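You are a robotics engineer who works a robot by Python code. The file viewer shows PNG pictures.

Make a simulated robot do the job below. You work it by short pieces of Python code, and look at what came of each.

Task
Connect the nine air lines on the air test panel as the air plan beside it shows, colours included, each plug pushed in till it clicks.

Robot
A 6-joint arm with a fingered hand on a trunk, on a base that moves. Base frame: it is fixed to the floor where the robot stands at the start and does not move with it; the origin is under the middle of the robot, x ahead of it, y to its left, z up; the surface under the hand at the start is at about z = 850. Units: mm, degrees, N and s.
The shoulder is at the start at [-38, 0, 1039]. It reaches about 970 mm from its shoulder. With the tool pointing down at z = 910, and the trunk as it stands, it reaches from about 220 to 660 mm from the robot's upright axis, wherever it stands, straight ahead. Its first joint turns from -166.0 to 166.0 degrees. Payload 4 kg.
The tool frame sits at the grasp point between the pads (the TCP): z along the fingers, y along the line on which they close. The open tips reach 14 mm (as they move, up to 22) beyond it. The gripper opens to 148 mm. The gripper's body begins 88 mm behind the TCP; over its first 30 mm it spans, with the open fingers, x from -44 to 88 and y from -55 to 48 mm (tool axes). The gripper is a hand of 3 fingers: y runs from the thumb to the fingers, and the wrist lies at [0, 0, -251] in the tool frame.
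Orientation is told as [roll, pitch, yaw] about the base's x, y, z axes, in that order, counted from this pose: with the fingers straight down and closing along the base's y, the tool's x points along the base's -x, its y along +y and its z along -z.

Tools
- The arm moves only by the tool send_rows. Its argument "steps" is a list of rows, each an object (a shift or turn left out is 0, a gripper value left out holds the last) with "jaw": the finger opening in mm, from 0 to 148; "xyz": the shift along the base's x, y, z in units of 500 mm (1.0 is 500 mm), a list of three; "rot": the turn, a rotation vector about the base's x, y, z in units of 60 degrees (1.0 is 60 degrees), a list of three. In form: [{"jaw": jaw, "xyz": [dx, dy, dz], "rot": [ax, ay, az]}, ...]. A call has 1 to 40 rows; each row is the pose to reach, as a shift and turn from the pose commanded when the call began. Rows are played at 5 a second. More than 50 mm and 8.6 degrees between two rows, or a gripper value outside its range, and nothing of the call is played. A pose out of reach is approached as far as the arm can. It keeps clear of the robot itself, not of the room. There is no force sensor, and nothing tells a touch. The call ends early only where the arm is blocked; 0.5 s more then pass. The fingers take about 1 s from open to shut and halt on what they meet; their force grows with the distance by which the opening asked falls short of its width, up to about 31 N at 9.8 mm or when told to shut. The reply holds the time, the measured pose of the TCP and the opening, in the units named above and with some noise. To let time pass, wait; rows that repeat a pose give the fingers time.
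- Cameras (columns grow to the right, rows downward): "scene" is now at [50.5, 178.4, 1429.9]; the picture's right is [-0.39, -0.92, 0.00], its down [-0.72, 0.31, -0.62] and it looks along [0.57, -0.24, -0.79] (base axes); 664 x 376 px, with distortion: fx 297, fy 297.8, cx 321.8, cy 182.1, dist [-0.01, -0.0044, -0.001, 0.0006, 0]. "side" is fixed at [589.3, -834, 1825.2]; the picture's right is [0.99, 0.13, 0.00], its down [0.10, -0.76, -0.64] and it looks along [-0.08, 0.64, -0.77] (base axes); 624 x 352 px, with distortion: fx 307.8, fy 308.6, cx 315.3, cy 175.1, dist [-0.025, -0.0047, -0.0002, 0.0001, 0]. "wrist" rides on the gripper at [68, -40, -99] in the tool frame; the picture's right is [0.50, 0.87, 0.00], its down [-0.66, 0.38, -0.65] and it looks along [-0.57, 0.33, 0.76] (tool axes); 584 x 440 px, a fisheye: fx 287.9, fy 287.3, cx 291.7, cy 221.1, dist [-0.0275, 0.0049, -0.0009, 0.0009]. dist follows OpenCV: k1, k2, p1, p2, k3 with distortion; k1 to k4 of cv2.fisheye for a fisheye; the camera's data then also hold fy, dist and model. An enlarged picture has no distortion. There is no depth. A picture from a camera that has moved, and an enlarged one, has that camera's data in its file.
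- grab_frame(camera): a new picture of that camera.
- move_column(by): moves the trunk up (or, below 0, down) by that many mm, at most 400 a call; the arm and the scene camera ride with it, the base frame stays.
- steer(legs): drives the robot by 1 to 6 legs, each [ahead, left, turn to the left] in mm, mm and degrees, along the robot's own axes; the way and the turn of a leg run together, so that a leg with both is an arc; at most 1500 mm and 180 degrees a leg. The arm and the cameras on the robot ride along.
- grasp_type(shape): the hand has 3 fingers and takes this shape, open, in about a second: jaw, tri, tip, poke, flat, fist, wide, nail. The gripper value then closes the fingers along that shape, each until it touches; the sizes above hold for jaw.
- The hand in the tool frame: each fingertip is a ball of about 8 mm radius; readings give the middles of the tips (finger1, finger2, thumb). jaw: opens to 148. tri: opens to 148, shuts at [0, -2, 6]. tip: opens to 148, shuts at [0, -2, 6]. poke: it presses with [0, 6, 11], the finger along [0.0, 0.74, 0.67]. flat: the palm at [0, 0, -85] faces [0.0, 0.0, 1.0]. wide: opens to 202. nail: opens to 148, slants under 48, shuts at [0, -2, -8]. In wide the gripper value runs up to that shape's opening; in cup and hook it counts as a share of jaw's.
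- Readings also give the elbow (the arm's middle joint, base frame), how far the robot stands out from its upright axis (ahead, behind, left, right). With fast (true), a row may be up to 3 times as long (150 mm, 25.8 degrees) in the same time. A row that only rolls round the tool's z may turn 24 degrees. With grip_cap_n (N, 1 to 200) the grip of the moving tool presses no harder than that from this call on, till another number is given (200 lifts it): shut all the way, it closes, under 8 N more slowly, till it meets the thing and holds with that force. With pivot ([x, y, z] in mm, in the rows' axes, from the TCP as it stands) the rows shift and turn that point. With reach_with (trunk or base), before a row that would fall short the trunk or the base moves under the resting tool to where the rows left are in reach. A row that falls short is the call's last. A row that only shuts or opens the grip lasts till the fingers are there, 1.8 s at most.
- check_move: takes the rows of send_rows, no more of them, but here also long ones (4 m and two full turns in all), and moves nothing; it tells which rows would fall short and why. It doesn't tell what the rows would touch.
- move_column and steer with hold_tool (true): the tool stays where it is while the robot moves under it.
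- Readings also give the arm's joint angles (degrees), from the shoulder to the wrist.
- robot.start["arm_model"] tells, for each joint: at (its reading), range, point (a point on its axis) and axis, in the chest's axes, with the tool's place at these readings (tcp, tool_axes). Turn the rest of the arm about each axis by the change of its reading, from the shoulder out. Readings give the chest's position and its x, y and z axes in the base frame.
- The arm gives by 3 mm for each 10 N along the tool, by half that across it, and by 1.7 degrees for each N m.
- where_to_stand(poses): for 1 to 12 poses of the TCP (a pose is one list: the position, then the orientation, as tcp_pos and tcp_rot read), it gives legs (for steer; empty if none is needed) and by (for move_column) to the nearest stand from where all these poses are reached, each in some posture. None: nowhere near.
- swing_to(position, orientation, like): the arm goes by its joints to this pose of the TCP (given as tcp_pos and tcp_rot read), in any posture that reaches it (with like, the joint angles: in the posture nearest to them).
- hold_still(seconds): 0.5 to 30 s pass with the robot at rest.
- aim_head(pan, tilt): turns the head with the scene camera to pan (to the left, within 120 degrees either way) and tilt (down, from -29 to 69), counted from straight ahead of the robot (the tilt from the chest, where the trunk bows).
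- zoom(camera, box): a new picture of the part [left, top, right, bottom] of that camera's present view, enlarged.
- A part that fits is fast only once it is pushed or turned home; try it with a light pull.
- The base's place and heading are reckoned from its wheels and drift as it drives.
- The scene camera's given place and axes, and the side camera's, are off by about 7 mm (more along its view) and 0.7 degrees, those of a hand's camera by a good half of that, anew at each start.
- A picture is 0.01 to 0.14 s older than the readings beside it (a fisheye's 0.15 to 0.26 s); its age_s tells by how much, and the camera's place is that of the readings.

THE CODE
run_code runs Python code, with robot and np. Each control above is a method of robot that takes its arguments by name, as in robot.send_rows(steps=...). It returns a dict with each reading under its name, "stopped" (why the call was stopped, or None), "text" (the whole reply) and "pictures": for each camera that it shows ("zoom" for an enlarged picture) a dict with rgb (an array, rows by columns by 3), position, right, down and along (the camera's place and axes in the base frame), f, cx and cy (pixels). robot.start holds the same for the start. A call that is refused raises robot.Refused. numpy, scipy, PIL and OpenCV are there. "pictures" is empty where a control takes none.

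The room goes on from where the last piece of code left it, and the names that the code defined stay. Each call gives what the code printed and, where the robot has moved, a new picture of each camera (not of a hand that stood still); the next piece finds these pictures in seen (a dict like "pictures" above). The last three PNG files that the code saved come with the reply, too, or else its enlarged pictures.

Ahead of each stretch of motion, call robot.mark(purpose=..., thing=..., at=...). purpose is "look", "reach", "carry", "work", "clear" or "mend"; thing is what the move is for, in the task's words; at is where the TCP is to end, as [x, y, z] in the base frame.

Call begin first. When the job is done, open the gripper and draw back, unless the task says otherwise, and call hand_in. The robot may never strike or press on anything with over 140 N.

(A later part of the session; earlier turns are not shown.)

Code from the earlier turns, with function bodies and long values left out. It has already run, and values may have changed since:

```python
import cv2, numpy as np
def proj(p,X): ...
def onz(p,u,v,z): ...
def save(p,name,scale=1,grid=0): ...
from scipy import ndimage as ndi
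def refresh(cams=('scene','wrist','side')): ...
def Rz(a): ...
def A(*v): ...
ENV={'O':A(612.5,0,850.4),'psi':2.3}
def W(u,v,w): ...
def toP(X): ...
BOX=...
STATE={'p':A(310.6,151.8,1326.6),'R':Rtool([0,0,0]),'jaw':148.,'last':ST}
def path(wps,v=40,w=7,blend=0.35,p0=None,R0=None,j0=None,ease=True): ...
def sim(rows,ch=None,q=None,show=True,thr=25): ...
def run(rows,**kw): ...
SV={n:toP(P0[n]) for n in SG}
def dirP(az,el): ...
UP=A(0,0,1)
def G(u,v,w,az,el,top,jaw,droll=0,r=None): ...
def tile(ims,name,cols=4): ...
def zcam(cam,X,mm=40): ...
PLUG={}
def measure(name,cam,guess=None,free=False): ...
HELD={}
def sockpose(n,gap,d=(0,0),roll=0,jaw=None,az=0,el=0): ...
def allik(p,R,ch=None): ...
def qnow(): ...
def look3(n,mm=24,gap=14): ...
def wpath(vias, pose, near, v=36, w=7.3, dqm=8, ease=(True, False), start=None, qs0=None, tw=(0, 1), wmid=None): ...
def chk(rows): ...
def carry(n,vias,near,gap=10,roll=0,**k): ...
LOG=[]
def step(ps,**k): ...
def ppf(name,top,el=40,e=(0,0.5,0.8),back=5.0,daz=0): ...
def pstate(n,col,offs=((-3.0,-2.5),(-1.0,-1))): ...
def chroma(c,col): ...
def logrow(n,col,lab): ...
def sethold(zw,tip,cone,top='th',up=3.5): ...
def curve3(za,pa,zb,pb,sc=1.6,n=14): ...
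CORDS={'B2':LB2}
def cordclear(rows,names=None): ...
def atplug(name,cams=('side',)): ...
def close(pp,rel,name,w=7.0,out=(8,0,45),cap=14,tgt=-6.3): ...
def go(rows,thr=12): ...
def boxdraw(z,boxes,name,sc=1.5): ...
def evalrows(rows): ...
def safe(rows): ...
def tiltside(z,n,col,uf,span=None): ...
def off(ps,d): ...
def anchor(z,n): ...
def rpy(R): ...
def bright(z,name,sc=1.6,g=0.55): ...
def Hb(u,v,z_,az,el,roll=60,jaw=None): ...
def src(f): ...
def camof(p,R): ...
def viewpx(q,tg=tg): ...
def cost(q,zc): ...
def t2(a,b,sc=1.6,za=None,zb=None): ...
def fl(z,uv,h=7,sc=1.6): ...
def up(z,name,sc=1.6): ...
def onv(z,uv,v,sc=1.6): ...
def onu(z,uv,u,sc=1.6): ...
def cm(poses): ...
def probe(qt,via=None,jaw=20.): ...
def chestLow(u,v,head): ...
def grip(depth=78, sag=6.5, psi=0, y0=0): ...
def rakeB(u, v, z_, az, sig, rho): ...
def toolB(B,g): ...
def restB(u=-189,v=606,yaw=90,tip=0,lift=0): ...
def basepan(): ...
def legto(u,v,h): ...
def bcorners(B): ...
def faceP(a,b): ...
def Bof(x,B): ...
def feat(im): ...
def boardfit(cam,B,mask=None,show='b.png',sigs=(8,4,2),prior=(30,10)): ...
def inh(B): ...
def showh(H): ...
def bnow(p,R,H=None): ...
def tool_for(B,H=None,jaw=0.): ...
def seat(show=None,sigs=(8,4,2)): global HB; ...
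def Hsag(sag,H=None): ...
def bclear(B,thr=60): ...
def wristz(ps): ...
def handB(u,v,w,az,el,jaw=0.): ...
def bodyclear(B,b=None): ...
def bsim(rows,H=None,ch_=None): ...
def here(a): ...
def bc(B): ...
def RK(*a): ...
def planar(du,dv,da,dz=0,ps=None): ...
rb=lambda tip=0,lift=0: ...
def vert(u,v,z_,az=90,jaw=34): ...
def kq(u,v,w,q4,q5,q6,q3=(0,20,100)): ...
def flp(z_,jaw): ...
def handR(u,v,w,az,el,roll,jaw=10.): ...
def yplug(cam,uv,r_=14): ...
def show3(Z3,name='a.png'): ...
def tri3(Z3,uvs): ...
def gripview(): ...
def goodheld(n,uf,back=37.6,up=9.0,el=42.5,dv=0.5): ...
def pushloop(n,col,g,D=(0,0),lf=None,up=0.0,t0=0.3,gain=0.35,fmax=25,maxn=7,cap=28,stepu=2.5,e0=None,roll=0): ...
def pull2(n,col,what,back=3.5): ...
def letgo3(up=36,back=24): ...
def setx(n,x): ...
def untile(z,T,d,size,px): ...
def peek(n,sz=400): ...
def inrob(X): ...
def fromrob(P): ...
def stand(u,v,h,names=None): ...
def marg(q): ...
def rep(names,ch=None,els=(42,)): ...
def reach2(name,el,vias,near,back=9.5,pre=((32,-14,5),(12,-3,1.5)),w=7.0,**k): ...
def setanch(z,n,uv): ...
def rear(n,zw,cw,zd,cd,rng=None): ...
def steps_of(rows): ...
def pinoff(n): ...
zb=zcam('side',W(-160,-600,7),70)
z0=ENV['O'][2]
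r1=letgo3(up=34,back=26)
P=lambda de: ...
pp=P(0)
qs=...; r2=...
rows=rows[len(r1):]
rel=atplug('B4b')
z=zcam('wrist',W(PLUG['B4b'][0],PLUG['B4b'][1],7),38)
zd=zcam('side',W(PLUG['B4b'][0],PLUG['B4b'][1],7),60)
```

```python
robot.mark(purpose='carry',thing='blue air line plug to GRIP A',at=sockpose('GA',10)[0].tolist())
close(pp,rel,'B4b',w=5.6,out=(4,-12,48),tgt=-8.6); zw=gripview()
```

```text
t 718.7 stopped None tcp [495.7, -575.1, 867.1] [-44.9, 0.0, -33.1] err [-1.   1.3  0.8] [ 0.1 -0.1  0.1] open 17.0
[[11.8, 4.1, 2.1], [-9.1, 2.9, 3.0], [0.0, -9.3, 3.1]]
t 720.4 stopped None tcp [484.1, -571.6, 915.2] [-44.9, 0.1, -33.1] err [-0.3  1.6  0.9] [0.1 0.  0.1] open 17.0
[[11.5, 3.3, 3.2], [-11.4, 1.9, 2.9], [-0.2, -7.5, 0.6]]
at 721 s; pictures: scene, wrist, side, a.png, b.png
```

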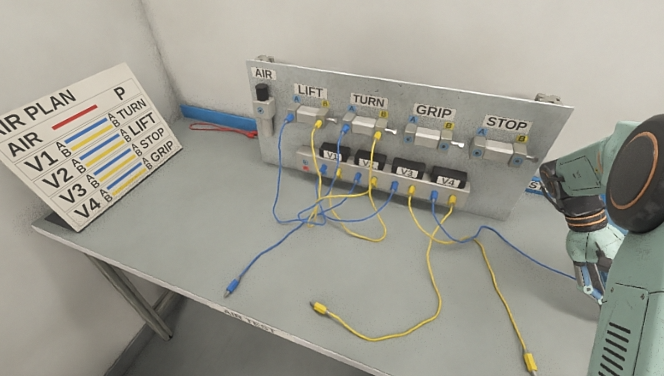

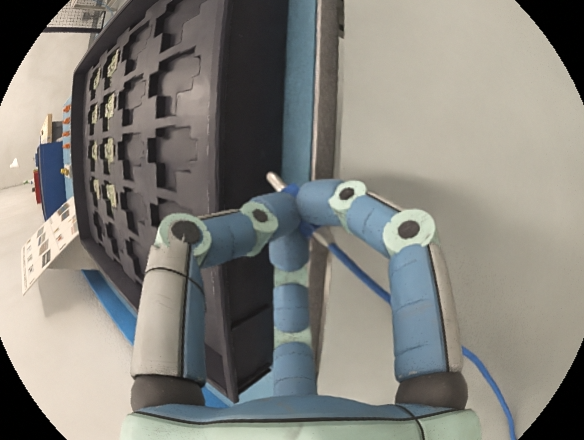

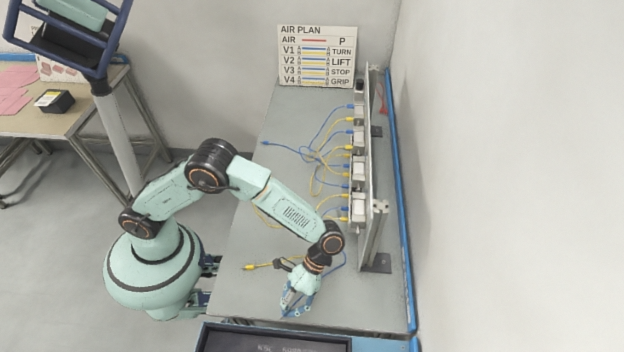

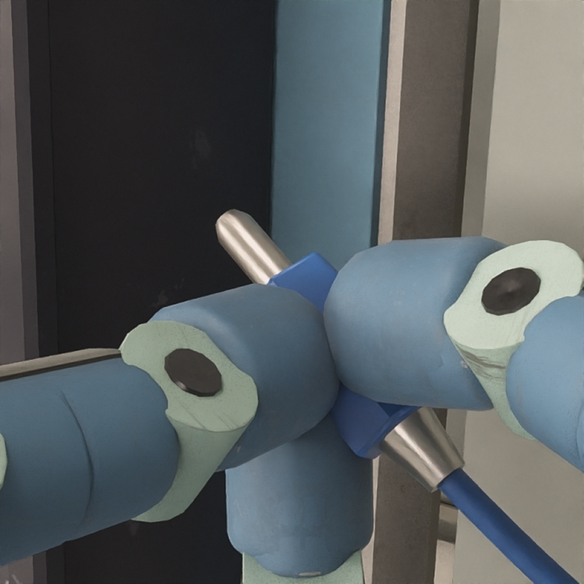

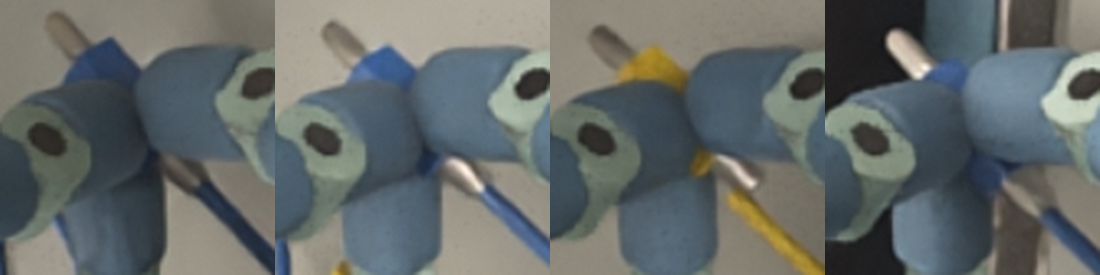

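```python
sethold(zw,(224,217),(451,478),up=4); print('pitch',np.degrees(np.arccos(HELD['ax'][2])))
ROLL=0
print([q.round() for q in allik(*sockpose('GA',10)[:2])])
rows=carry('GA',[(-215,-470,130),(-200,-320,205),(-130,-190,228)],(122,-33,79),roll=ROLL); cordclear(rows); sim(rows,thr=45)
print()
for p,R,j in rows[::3]:
    a=Rz(-ENV['psi'])@R@HELD['ax']; print(np.degrees([np.arctan2(a[1],a[0]),-np.arcsin(a[2])]).round(),end=' ')
```

```text
tip [  0.2 -16.7  28.7] cone [-0.1 19.  -6.5] pitch above tool z 45.4 yaw 0.3
{'tip': array([  0.2, -18.3,  27. ]), 'ax': array([ 0. , -0.8,  0.7]), 'top': 'th'}
pitch 49.39947749900839
[array([  -5.,    8.,   98.,  -39.,   33., -122.]), array([ -5.,   8.,  98., 141., -33.,  58.])]
22 rows; ik err 0.0 max dq 6 limit margin 18 min|q5| 33 q [ -5.2   7.7  98.2 141.3 -33.   57.6] [(19, 'tip-cyl', 21), (21, 'finger-cyl', 21)]
every row is in reach
[[ 32.  30.  93. 146. -75. 133.]
 [  7.  -7. 120. 143. -56. 101.]
 [ -7.   4. 103. 139. -34.  61.]]
[-191. -593.   64.] [-213. -552.   91.] [-219. -510.  115.] [-209. -466.  138.] [-197. -419.  163.] [-185. -368.  184.] [-170. -313.  198.] [-136. -250.  211.] [ -93. -187.  217.] [ -40. -133.  219.] [ -16. -133.  213.] cords {'B2': (108, 'finger', 21), 'B3': (157, 'tip', 21), 'Y2': (178, 'finger', 21), 'Y1': (39, 'finger', 21)}
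22 rows; ik err 0.0 max dq 6 limit margin 18 min|q5| 33 q [ -5.2   7.7  98.2 141.3 -33.   57.6] [(19, 'tip-cyl', 21), (21, 'finger-cyl', 21), (38, 'tip-tray', 0), (39, 'drum-cyl', 0)]

[-123.   -4.] [-103.    1.] [-82.   6.] [-61.   9.] [-39.   8.] [-18.   5.] [-0.  0.] [ 0. -0.]
at 721 s; pictures: scene, wrist, side
```

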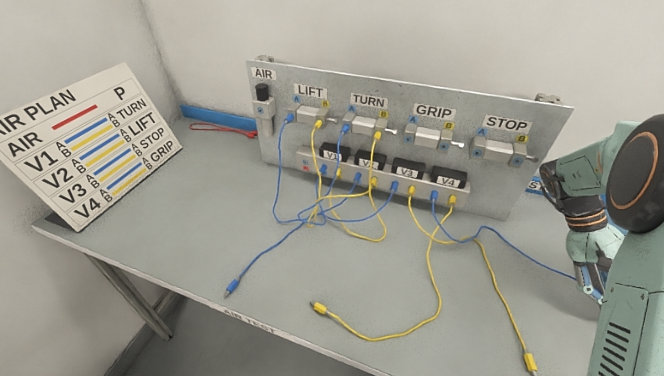

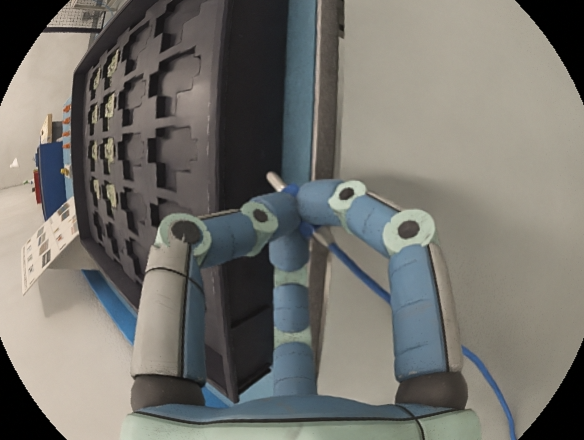

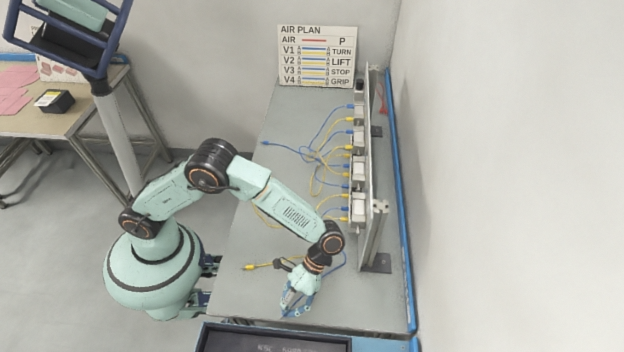

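```python
go(rows); print(qnow()); zw,zs,zd=look3('GA'); save(zw,'a.png'); save(zs,'b.png'); save(zd,'c.png')
```

```text
t 725.8 stopped None tcp [580.7, -122.4, 1074.6] [-40.8, -0.4, 93.5] err [-1.1 -0.5  1.4] [ 0.1 -0.2 -0. ] open 16.9
[ -5.1   7.4  98.3 141.4 -32.9  57.4]
at 726 s; pictures: scene, wrist, side, a.png, b.png, c.png
```

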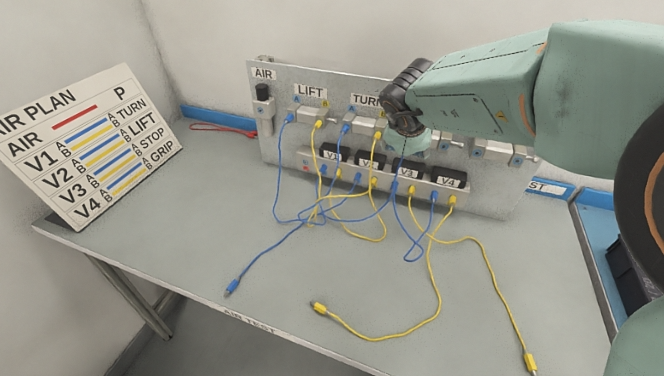

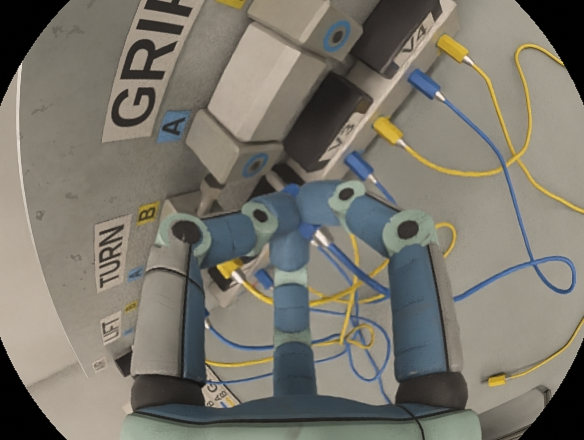

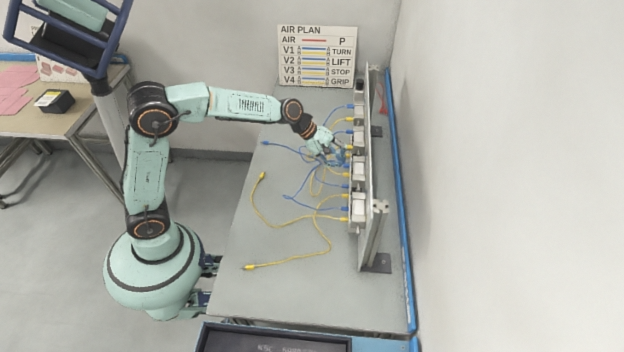

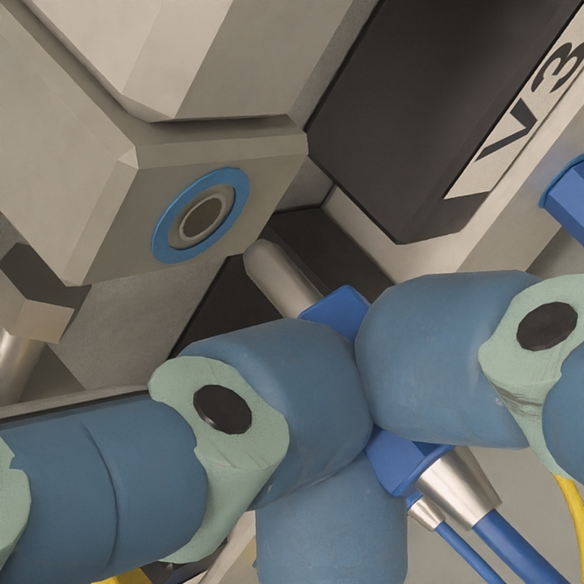

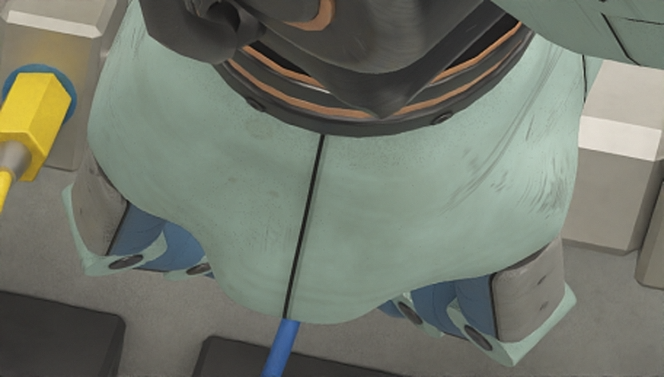

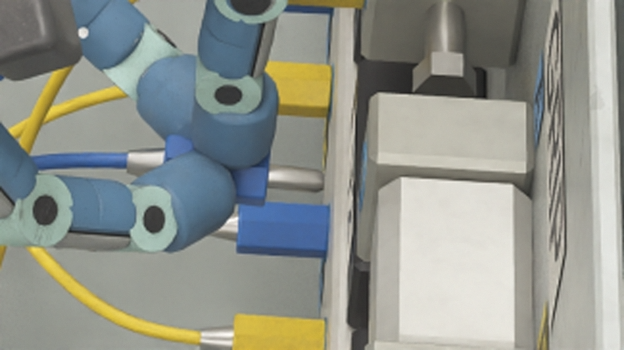

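```python
SIDE0=(0.9,0.8)
x=align2('GA','b',zw,(251,248),(486,517),None,None,None,zd,(324,181),(128,160))
```

```text
wrist ring shift [ 1.3 -1.5 -0.3] dia 17.5
side tilt nan q 0.0
tip rel. socket [-9.6 -2.2 -0.4] az -0.9 el 2.3; side shift 1.1 0.2 wrist range 3.7 res 1.3 | model [-11.6  -1.3   2.7] 0.0 -0.2
at 726 s; pictures: al.png
```

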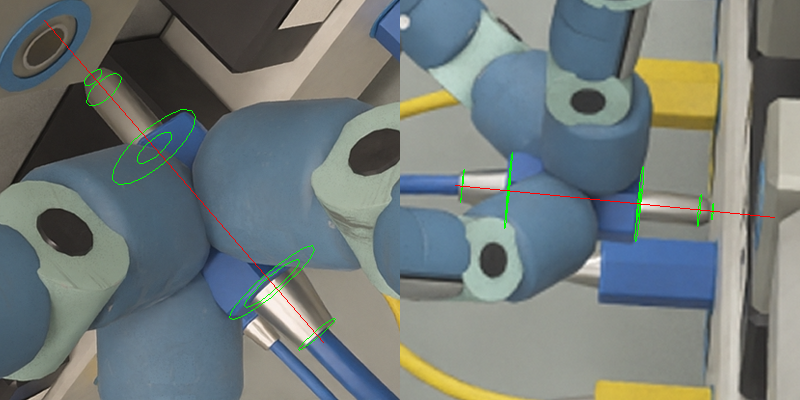

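```python
robot.mark(purpose='work',thing='push the blue plug into GRIP A',at=sockpose('GA',-15,roll=ROLL)[0].tolist())
rows=path([sockpose('GA',3,jaw=8,roll=ROLL)],v=5,w=3); sim(rows); run(rows); zw,zs,zd=look3('GA'); save(zw,'a.png'); save(zd,'c.png')
```

```text
2 rows; ik err 0.0 max dq 2 limit margin 24 min|q5| 29 q [ -4.7   7.7  99.6 137.8 -29.4  60.7] [(13, 'tip-cyl', 1), (16, 'finger-cyl', 1)]
t 726.6 stopped None tcp [587.5, -120.7, 1074.1] [-43.0, -1.2, 94.5] err [-0.4 -0.8  1.8] [-0.1 -0.1  0.1] open 16.9
at 727 s; pictures: scene, wrist, side, a.png, c.png
```

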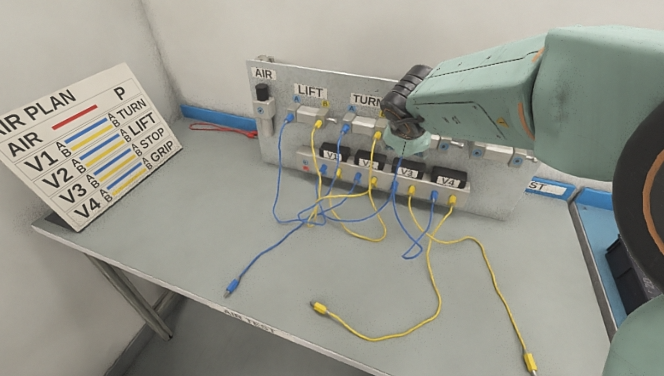

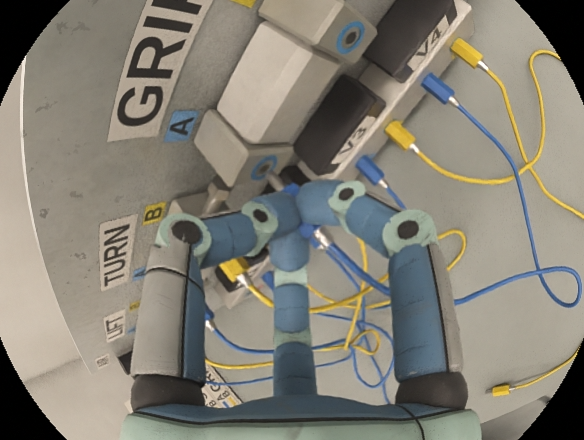

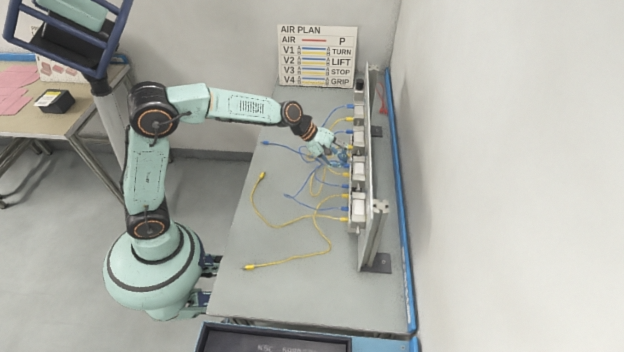

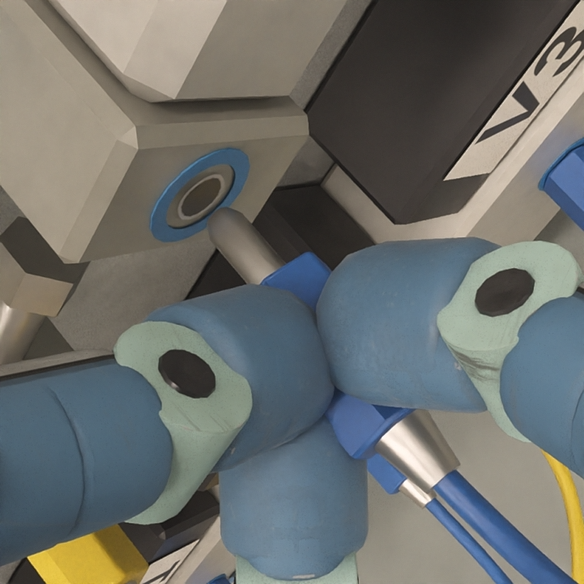

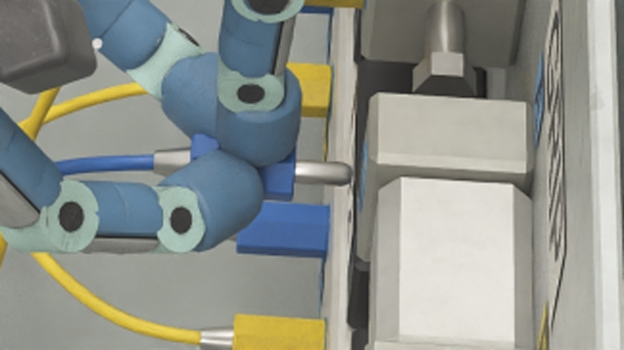

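```python
setanch(zw,'GA',(199.5,194.5)); x=align2('GA','b',zw,(216,216),(445,480),None,None,None,zd,(351,175),(154,160),upd=False); print(pinoff('GA'))
```

```text
[ 0.1 -0.   0.1]
wrist no ring: stored shift
side tilt -0.5 q 1.0
tip rel. socket [-3.3  1.2 -1.2] az 0.7 el 1.0; side shift 1.2 -0.0 wrist range 4.2 res 2.1 | model [-3.8 -1.5  1.9] 0.1 -0.2
[-32.1   0.4   2. ]
at 727 s; pictures: al.png
```

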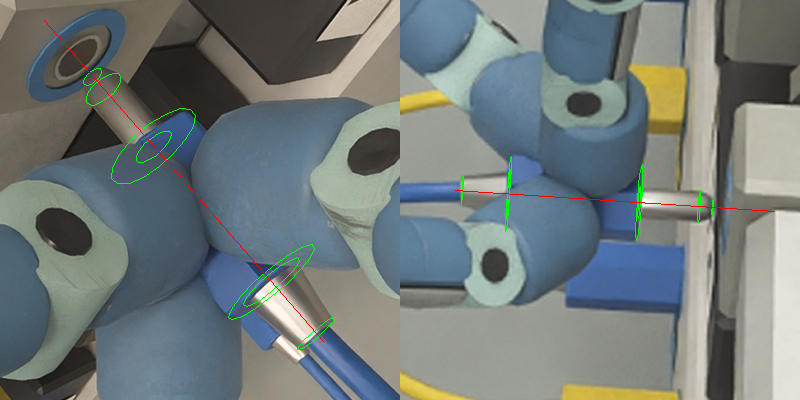

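```python
setx('GA',(-3.3,0.8,-1.0,0.2,0.3)); LF=0
rows=path([sockpose('GA',1.5,jaw=8,roll=ROLL),sockpose('GA',-10.5,jaw=8,roll=ROLL)],v=3.5,blend=0.2); sim(rows)
run(rows); z=logrow('GA','b',-10.5)
zw,zs,zd=look3('GA'); save(zw,'a.png'); save(zd,'c.png'); print(pinoff('GA'))
```

```text
6 rows; ik err 0.0 max dq 1 limit margin 25 min|q5| 29 q [ -4.    9.3  97.2 138.7 -29.6  59.3] [(0, 'tip-cyl', 5), (4, 'finger-cyl', 5)]
t 728.2 stopped None tcp [598.8, -119.5, 1073.4] [-43.0, -1.2, 94.4] err [-2.9  0.3  0.3] [0.1 0.2 0.2] open 17.0
 -10.5 cmd [-21.5   0.6   8.1] err [-2.9  0.5  0.3] hex  -7.93 (-0.1) rear-up   nan deg (edge nan q 0.0) [ 4.6  3.1 -5.7]
[-20.7   1.    1.4]
at 728 s; pictures: scene, wrist, side, a.png, c.png
```

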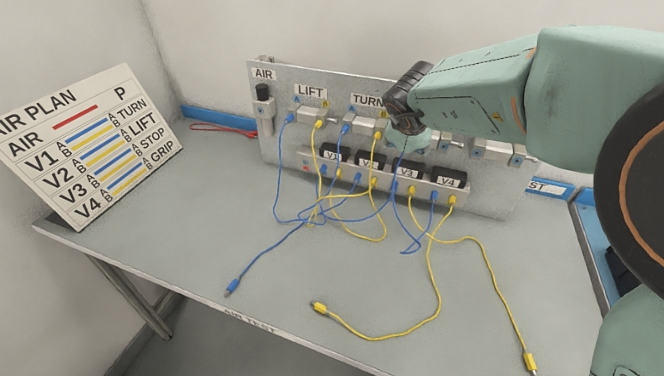

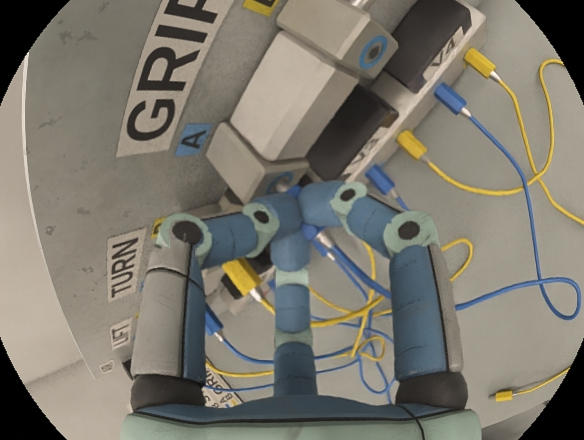

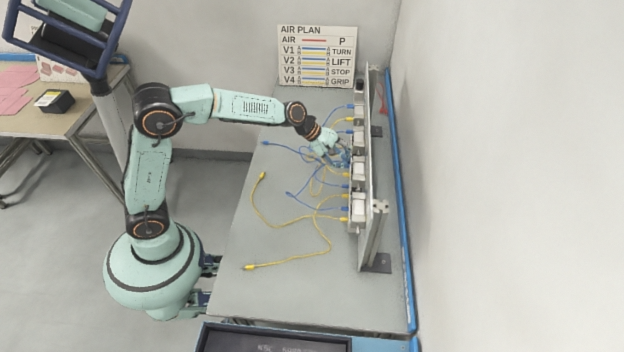

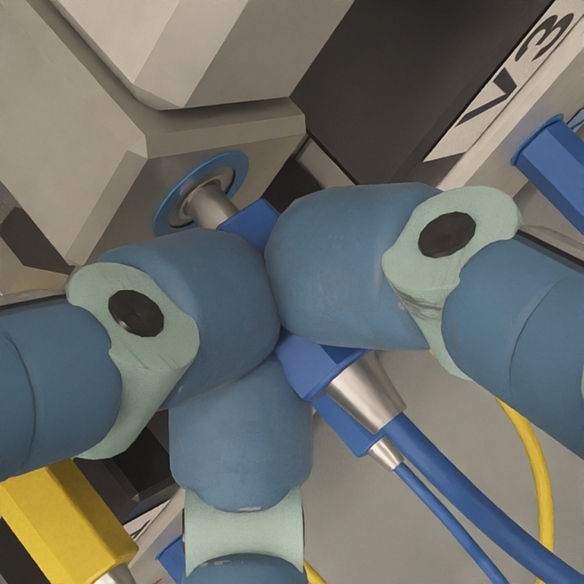

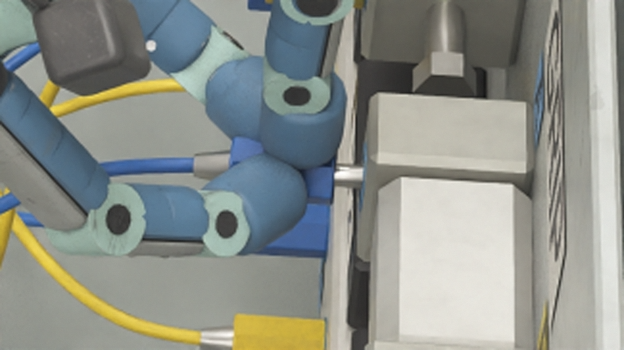

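```python
p0,R0=STATE['p'],STATE['R']; goodheld('GA',-7.9,back=37.6,up=9.3,el=44,dv=0.3); d=dirP(0,0)
pg,Rg,_=sockpose('GA',-6.0,jaw=24)
rows=[(p0-d*2.5,R0,17.),(p0-d*5+UP*0.8,R0,22.),(pg,Rg,24.)]; sim(rows); run(rows,grip_cap_n=8); z=logrow('GA','b','open')
zw=zcam('wrist',W(*(SV['GA']-A(22,0,0))),38); save(zw,'a.png'); save(z,'b.png')
```

```text
3 rows; ik err 0.0 max dq 10 limit margin 25 min|q5| 29 q [ -5.6   8.  100.5 128.3 -29.4  69.9] [(-1, 'tip-cyl', 0), (5, 'finger-cyl', 0)]
t 729.3 stopped None tcp [591.0, -120.7, 1073.5] [-45.9, -0.1, 93.2] err [-0.6 -0.  -0.8] [ 0.1  0.1 -0. ] open 24.1
  open cmd [-31.6   0.3   9.3] err [-0.6  0.  -0.8] hex  -7.99 (-0.1) rear-up  -0.4 deg (edge -4.9 q 1.0) [ 10.3  10.9 -20.8]
at 729 s; pictures: scene, wrist, side, a.png, b.png
```

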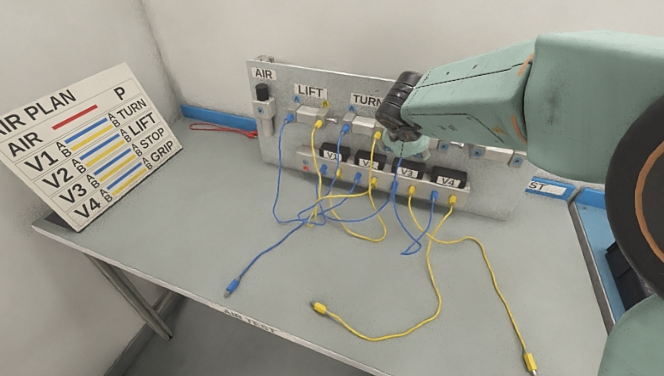

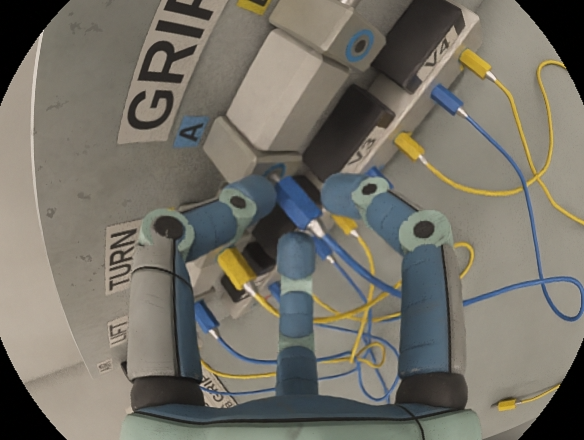

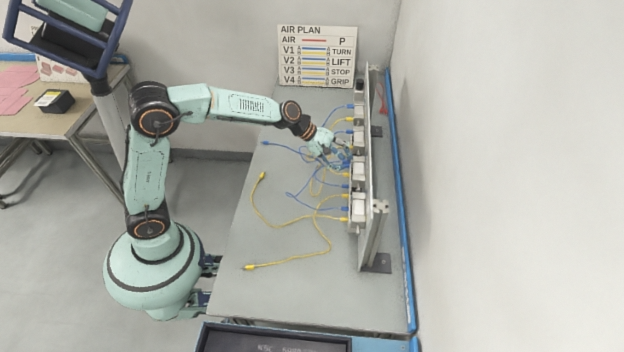

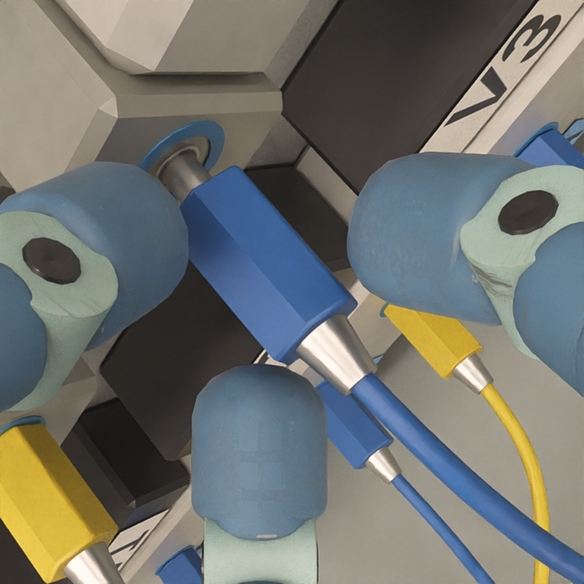

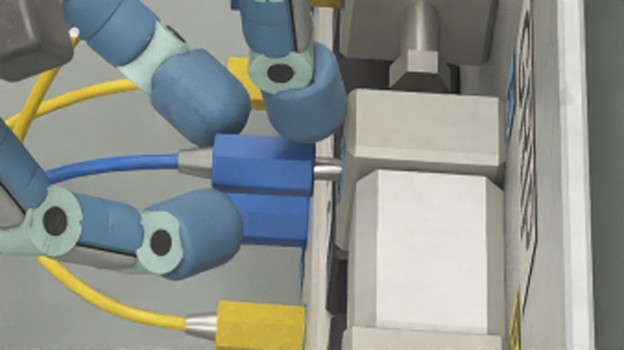

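```python
rows=[sockpose('GA',-6.3,jaw=17),sockpose('GA',-6.8,jaw=11),sockpose('GA',-7.5,jaw=8),sockpose('GA',-7.5,jaw=8)]
run(rows,grip_cap_n=14); z=logrow('GA','b','shut'); print(STATE['last']['fingertips'])
zw=zcam('wrist',W(*(SV['GA']-A(22,0,0))),38); save(zw,'a.png'); save(z,'b.png')
def pushloop2(n,col,g,D=(0,0),roll=0,e0=-0.8,fmax=27,maxn=7,stepu=2.5,cap=28,kz=0.7,ky=0.5,ey=0.3,ez=0.1):
    D=np.array(D,float); c0=LOG[-1][1][0]-LOG[-1][3]; F=0; stall=0
    for i in range(maxn):
        _,cp,tp,uf,t,_,q=LOG[-1]; e=tp-cp
        if F>7: D+=A(ky*(e[1]-ey),kz*(e[2]-ez))
        if q>0.5 and np.isfinite(t): D+=-0.2*np.clip(t-0.3,-3,3)*A(0.8,0.6)
        if F<fmax: g-=stepu
        else:
            stall+=1
            if stall>2: break
        step(sockpose(n,g,tuple(D),jaw=2,roll=roll),grip_cap_n=cap); logrow(n,col,round(g,1)); _,cp,tp,uf,t,_,q=LOG[-1]; F=-((tp-cp)[0]-e0)/0.2
        if uf>(-1.45 if col!='b' else -0.9) and F>14: return True,g,D
        if (cp[0]-uf-c0)>13: break
    return False,g,D
```

```text
t 731.0 stopped None tcp [591.1, -120.1, 1074.6] [-45.8, -0.1, 93.1] err [-2.   0.5  0.3] [ 0.1  0.2 -0.1] open 18.9
  shut cmd [-30.1   0.3   9.3] err [-2.   0.6  0.3] hex  -7.58 ( 0.2) rear-up  -1.2 deg (edge -4.6 q 1.0) [ 3.2  2.9 -5.9]
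[[12.1, 3.2, 3.4], [-11.3, 2.9, 2.6], [0.0, -5.9, -0.5]]
at 731 s; pictures: scene, wrist, side, a.png, b.png
```

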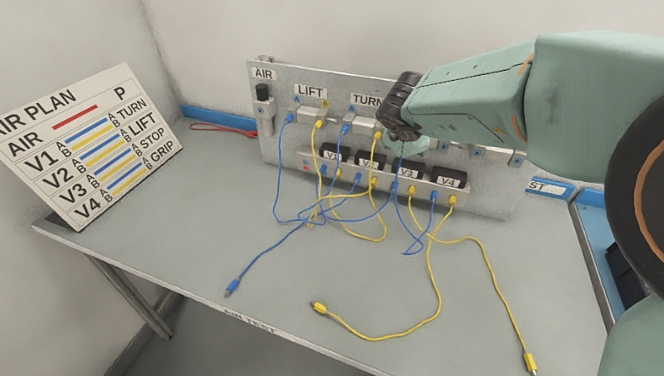

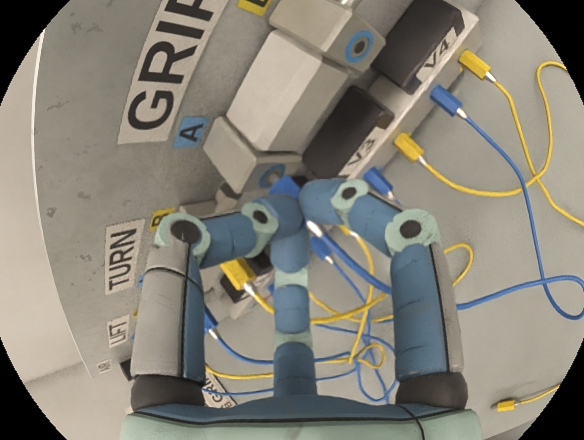

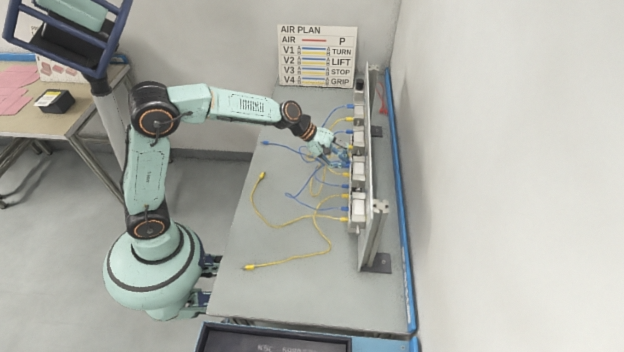

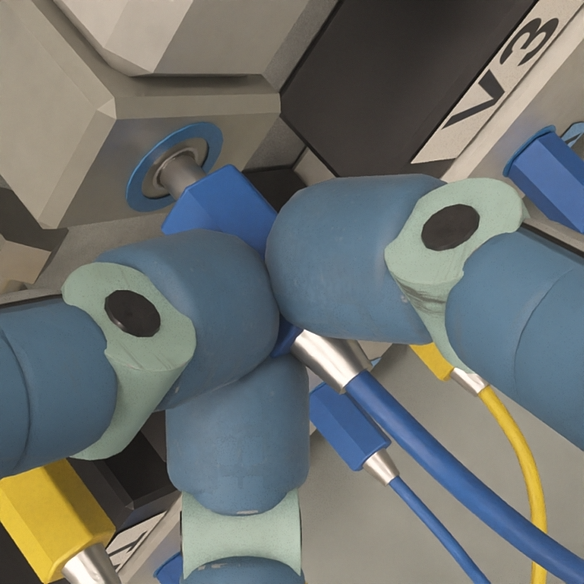

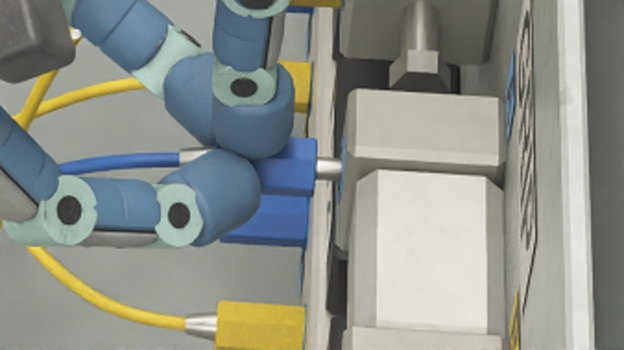

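```python
ok,g,D=pushloop2('GA','b',-7.5,D=(0,1.2)); print(ok,g,D); save(dict(rgb=LOG[-1][5]),'a.png')
```

```text
-10.0 cmd [-27.6   0.5  10.7] err [-2.1 -0.1  0.1] hex  -6.74 ( 0.1) rear-up   1.9 deg (edge -4.5 q 1.0) [ 3.1  2.9 -1.8]
 -12.5 cmd [-25.1   0.3  10.5] err [-3.   0.6  2.4] hex  -6.00 ( 0.2) rear-up   1.7 deg (edge -4.2 q 1.0) [ 4.8  2.9 -1. ]
 -15.0 cmd [-22.6   0.2  11.9] err [-4.8  0.4  0.4] hex  -5.19 ( 0.2) rear-up   1.1 deg (edge -4.2 q 1.0) [ 4.8  3.5 -0.1]
 -17.5 cmd [-20.1   0.2  12. ] err [-4.   0.  -0.4] hex  -2.36 ( 0.2) rear-up   nan deg (edge nan q 0.0) [ 4.8  3.5 -0.1]
 -20.0 cmd [-17.6   0.   11.6] err [-5.6  0.1  1.4] hex  -0.35 ( 0.1) rear-up   nan deg (edge nan q 0.0) [ 4.8  3.5 -0.1]
True -20.0 [-0.3  2.3]
at 734 s; pictures: scene, wrist, side, a.png
```

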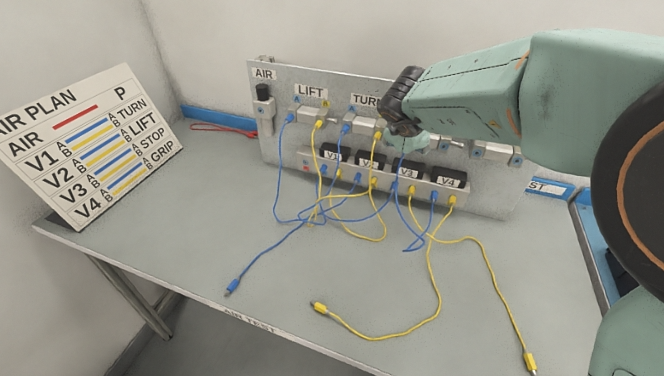

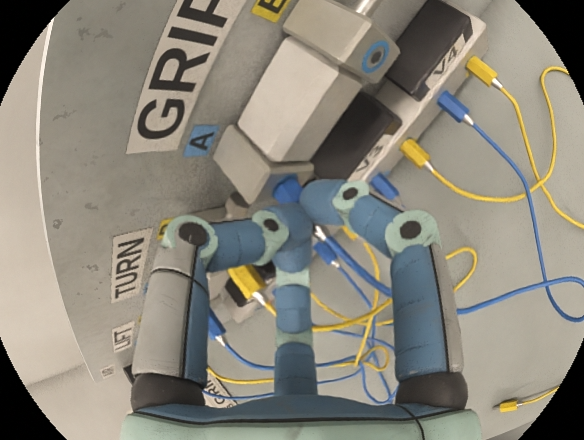

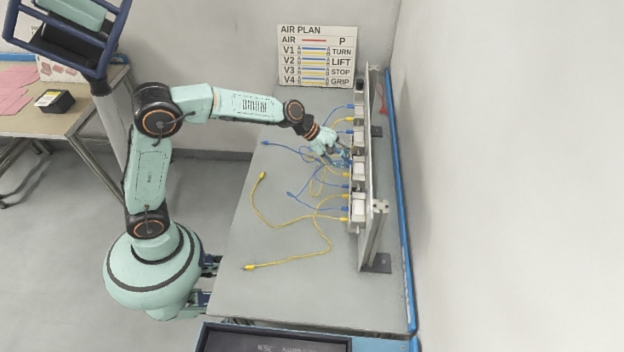

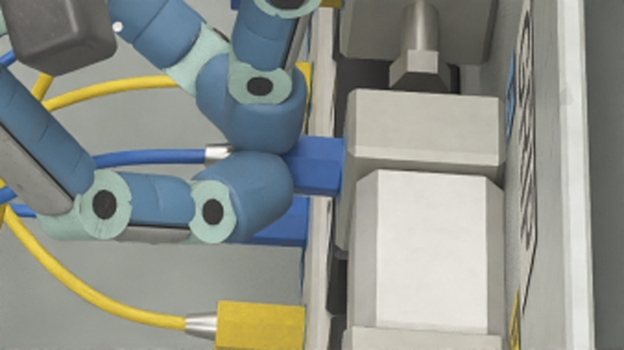

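```python
def coneend(n,col,lo=-48,hi=-30,sh=1.2):
    z=zcam('side',W(*(SV[n]-A(25,0,0))),40); us=np.arange(lo-3,hi+3,0.05); dn=Rz(-ENV['psi'])@np.array(z['down']); e=-A(0,dn[1],dn[2]); e/=np.linalg.norm(e); best=None
    for t in np.arange(sh-2.5,sh+2.6,0.5):
        pr=0
        for dt in(-0.8,0,0.8):
            uv=proj(z,np.array([W(*(SV[n]+A(u,0,0)+e*(t+dt))) for u in us])); c=np.stack([ndi.map_coordinates(z['rgb'][...,k].astype(float),[uv[:,1],uv[:,0]],order=1) for k in range(3)],1); pr=pr+chroma(c,col)
        g=-np.gradient(ndi.gaussian_filter1d(pr,5)); m=(us>lo)&(us<hi); i=np.argmax(np.where(m,g,-1e9)); w_=np.clip(g[i-10:i+11],0,None)**2; r=(g[i],(us[i-10:i+11]*w_).sum()/w_.sum(),t)
        if best is None or r[0]>best[0]: best=r
    return round(best[1],2),round(best[2],1),round(best[0],1)
COL=dict(V1A='b',V1B='y',V2A='b',V2B='y',V3A='b',V3B='y',V4A='b',V4B='y',LA='b',LB='y',TA='b',TB='y',GA='b',GB='y',SA='b',SB='y',P='r',AIR='r')
for n in ('GA','V3B','V4A','V4B','LA','LB'): print(n,coneend(n,COL[n]))
```

```text
GA (np.float64(-35.75), np.float64(2.2), np.float64(10.5))
V3B (np.float64(-35.8), np.float64(0.7), np.float64(18.0))
V4A (np.float64(-35.84), np.float64(0.2), np.float64(11.7))
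V4B (np.float64(-35.94), np.float64(2.2), np.float64(17.3))
LA (np.float64(-35.54), np.float64(-0.8), np.float64(12.4))
LB (np.float64(-35.75), np.float64(0.2), np.float64(17.5))
at 734 s; pictures: 2557_zoom.png, 2558_zoom.png, 2559_zoom.png
```

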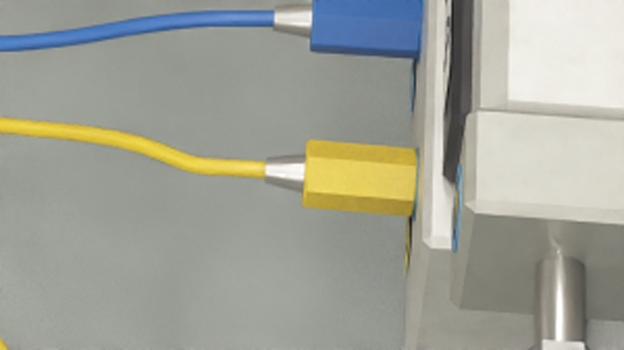

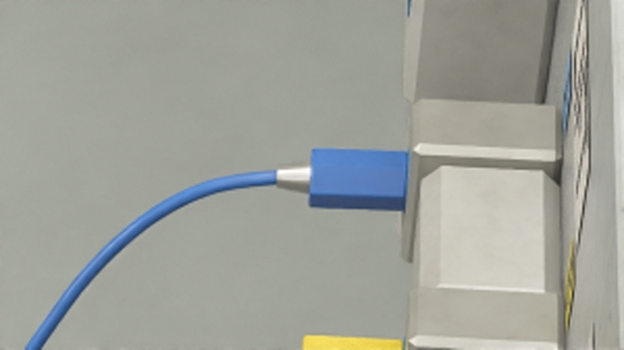

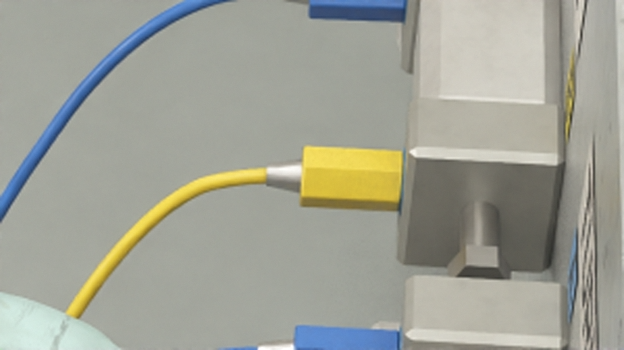

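```python
z=pull2('GA','b','the blue plug in GRIP A'); print(coneend('GA','b')); refresh()
HS=dict(HELD); goodheld('GA',0,el=46)
for n in ('SB','GB','SA'):
    for roll in (0,-10,-20,10,20): print(n,roll,[(q.round().astype(int).tolist(),round(marg(q))) for q in allik(*sockpose(n,-20,roll=roll)[:2])])
HELD.update(HS); rep(['Y3b','B1b'])
X=W(-354,-49,10); za=zcam('scene',X,40); zb=zcam('side',X,40); save(za,'a.png'); save(zb,'b.png')
```

```text
t 734.8 stopped None tcp [598.1, -120.3, 1076.5] [-45.9, 0.0, 93.2] err [1.6 0.2 1.5] [-0.   0.1 -0. ] open 16.9
  pull cmd [-26.7   0.3  10. ] err [1.6 0.1 1.5] hex  -0.40 ( 0.0) rear-up   0.4 deg (edge -4.6 q 1.0) [ 2.   2.4 -2.9]
(np.float64(-35.74), np.float64(1.7), np.float64(9.9))
SB 0 [([27, 2, 109, 14, 16, 169], 3)]
SB -10 [([22, 2, 109, -26, 17, -157], 15), ([22, 2, 109, 154, -17, 23], 10)]
SB -20 [([17, 3, 109, -52, 23, -135], 37), ([17, 3, 109, 128, -23, 45], 36)]
SB 10 [([32, 2, 110, -133, -21, -38], 31), ([32, 2, 110, 47, 21, 142], 30)]
SB 20 [([36, 4, 110, -114, -28, -52], 37), ([36, 4, 110, 66, 28, 128], 37)]
GB 0 [([5, 5, 104, -36, 23, -130], 42), ([5, 5, 104, 144, -23, 50], 20)]
GB -10 [([1, 7, 101, -49, 32, -123], 46), ([1, 7, 101, 131, -32, 57], 33)]
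GB -20 [([-3, 9, 99, -58, 41, -121], 48), ([-3, 9, 99, 122, -41, 59], 42)]
GB 10 [([10, 4, 106, -11, 15, -150], 22)]
GB 20 [([14, 3, 108, -145, -13, -10], 19), ([14, 3, 108, 35, 13, 170], 2)]
SA 0 [([15, 2, 108, -19, 17, -152], 20), ([15, 2, 108, 161, -17, 28], 3)]
SA -10 [([10, 4, 106, -43, 24, -133], 39), ([10, 4, 106, 137, -24, 47], 27)]
SA -20 [([6, 5, 105, -57, 33, -125], 42), ([6, 5, 105, 123, -33, 55], 41)]
SA 10 [([20, 2, 109, -159, -15, -6], 5)]
SA 20 [([24, 2, 110, -123, -19, -37], 37), ([24, 2, 110, 57, 19, 143], 29)]
Y3b 42 [([28, 30, 107, -9, 80, -13], 35)]
B1b 42 [([-24, 52, 59, -147, -91, -134], 17), ([-24, 52, 59, 33, 91, 46], 24)]
at 735 s; pictures: scene, wrist, side, a.png, b.png
```

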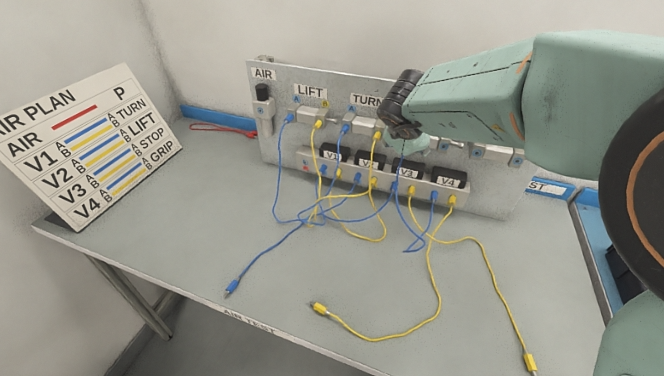

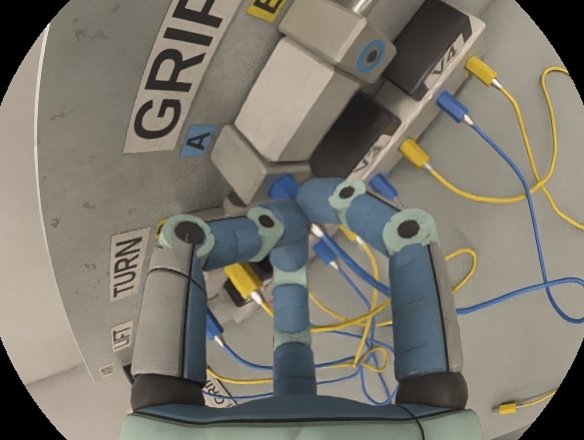

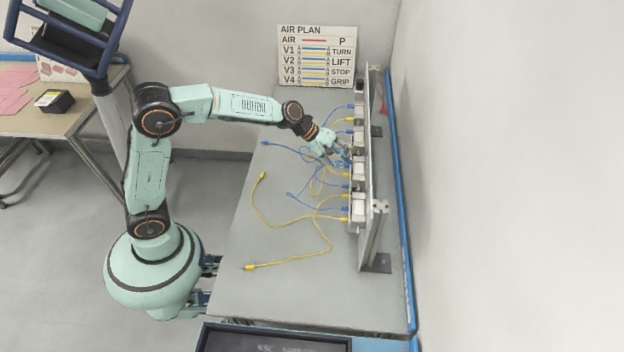

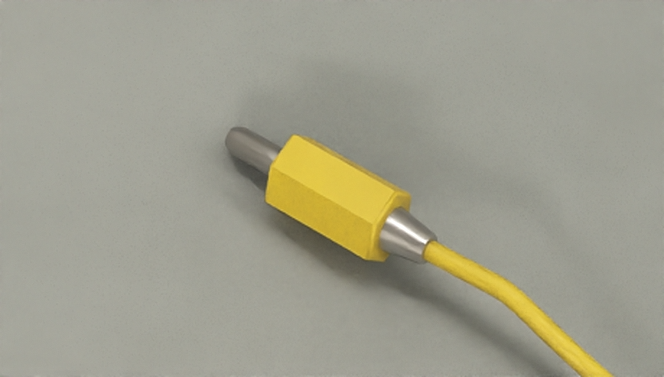

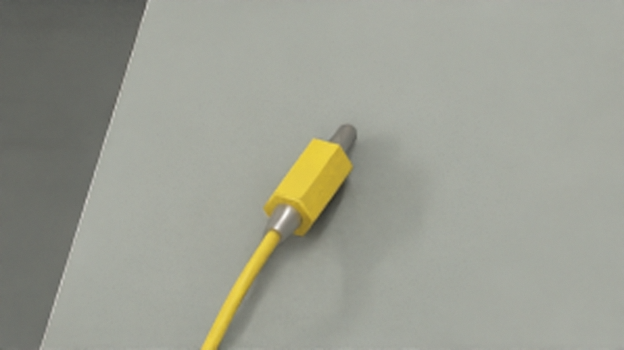

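```python
t,e1=tri3([za,zb],[(230,134),(347,129)]); c,e2=tri3([za,zb],[(431,250),(274,235)]); ax=(t-c)/np.linalg.norm(t-c)
print(t.round(1),e1,c.round(1),e2,np.linalg.norm(t-c),np.degrees([np.arctan2(ax[1],ax[0]),-np.arcsin(ax[2])]))
hc=t-ax*27.0; print(hc)
for el in (42,48,54,58):
    ps=G(hc[0]-8*ax[0],hc[1]-8*ax[1],8,np.degrees(np.arctan2(ax[1],ax[0])),el,'th',28); print(el,[(q.round().astype(int).tolist(),round(marg(q))) for q in allik(*ps[:2])])
```

```text
[-348.6  -24.2    4.1] [0.2 0.2] [-359.1  -71.3   11.8] [0.6 0.6] 48.806120371970444 [77.4  9.1]
[-354.4  -50.3    8.4]
42 []
48 []
54 [([-12, 6, 144, -66, -22, -151], 3), ([-12, 6, 144, 114, 22, 29], 3)]
58 [([-14, 6, 142, -78, -17, -137], 5), ([-14, 6, 142, 102, 17, 43], 5)]
at 735 s; pictures: none, as the robot has not moved
```

```python
CORDS['B4']=np.array([A(-40,-132,212)+(A(-235,-190,50)-A(-40,-132,212))*s+A(-30,0,25)*4*s*(1-s) for s in np.linspace(0,1,40)])
a=measure('Y3b','side'); b=measure('Y3b','scene'); tile([a,b],'m.png',2)
r1=letgo3(up=34,back=26)
P=lambda de:ppf('Y3b','th',42+de,back=9.5); pp=P(0)
r2,qs=wpath([(-130,-215,265),(-240,-360,190)],pp(39,fwd=-16),(-9,80,-13),start=r1[-1],ease=(False,False),wmid=(64,42,36),w=8,dqm=9)
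rows=r1+r2; rows+=path([pp(19,fwd=-4),pp(7)+(7,)],v=15,p0=rows[-1][0],R0=rows[-1][1],j0=rows[-1][2],ease=False); chk(rows); cordclear(rows); print(qs[::3].round())
for p,R_,j in rows[::2]: print(toP(p).round(),end=' ')
```

```text
Y3b side [-314.8 -437.3 -165.2] fit 0.89
Y3b scene [-315.3 -436.9 -165.1] fit 0.91
36 rows; ik err 0.0 max dq 8 limit margin 11 min|q5| 3 q [ 27.6  29.9 107.   -8.9  80.  -13.2] [(-2, 'tip-table', 35), (2, 'tip-cyl', 0), (3, 'finger-table', 35), (10, 'finger-cyl', 0)]
would fall short: row 16, 17, 18, 19, 20, 21, 22, 23, 24, 25, 26, 27, 28, 29, 30, 31, 32, 33, 34, 35, 36 (row 16: the arm would meet the robot's body; short by 7.0 mm and 2.0 degrees; another posture of the arm reaches the last pose; with reach_with the robot looks for a place from which the rows ar
cords {'B2': (101, 'finger', 1), 'B3': (154, 'finger', 0), 'Y2': (171, 'finger', 1), 'Y1': (32, 'finger', 1), 'B4': (7, 'tip', 1)}
[[ -5.  -1. 108. 127. -26.  64.]
 [  5. -13. 125. 109.  -3.  58.]
 [ 21. -20. 134.  89.  19.  49.]
 [ 37. -21. 135.  69.  38.  38.]
 [ 45. -16. 130.  50.  52.  28.]
 [ 46.  -8. 123.  35.  63.  19.]
 [ 43.   2. 116.  22.  71.   9.]
 [ 38.  12. 110.  10.  77.   1.]
 [ 32.  21. 105.  -1.  83.  -8.]]
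[ -26. -132.  223.] [ -38. -132.  236.] [ -53. -132.  257.] [ -81. -161.  263.] [-110. -192.  265.] [-139. -226.  264.] [-168. -263.  254.] [-196. -300.  236.] [-219. -332.  214.] [-237. -355.  194.] [-250. -373.  176.] [-261. -387.  155.] [-270. -400.  133.] [-278. -411.  110.] [-285. -420.   86.] [-291. -428.   62.] [-300. -433.   40.] [-307. -435.   24.]
at 735 s; pictures: scene, wrist, side, m.png
```

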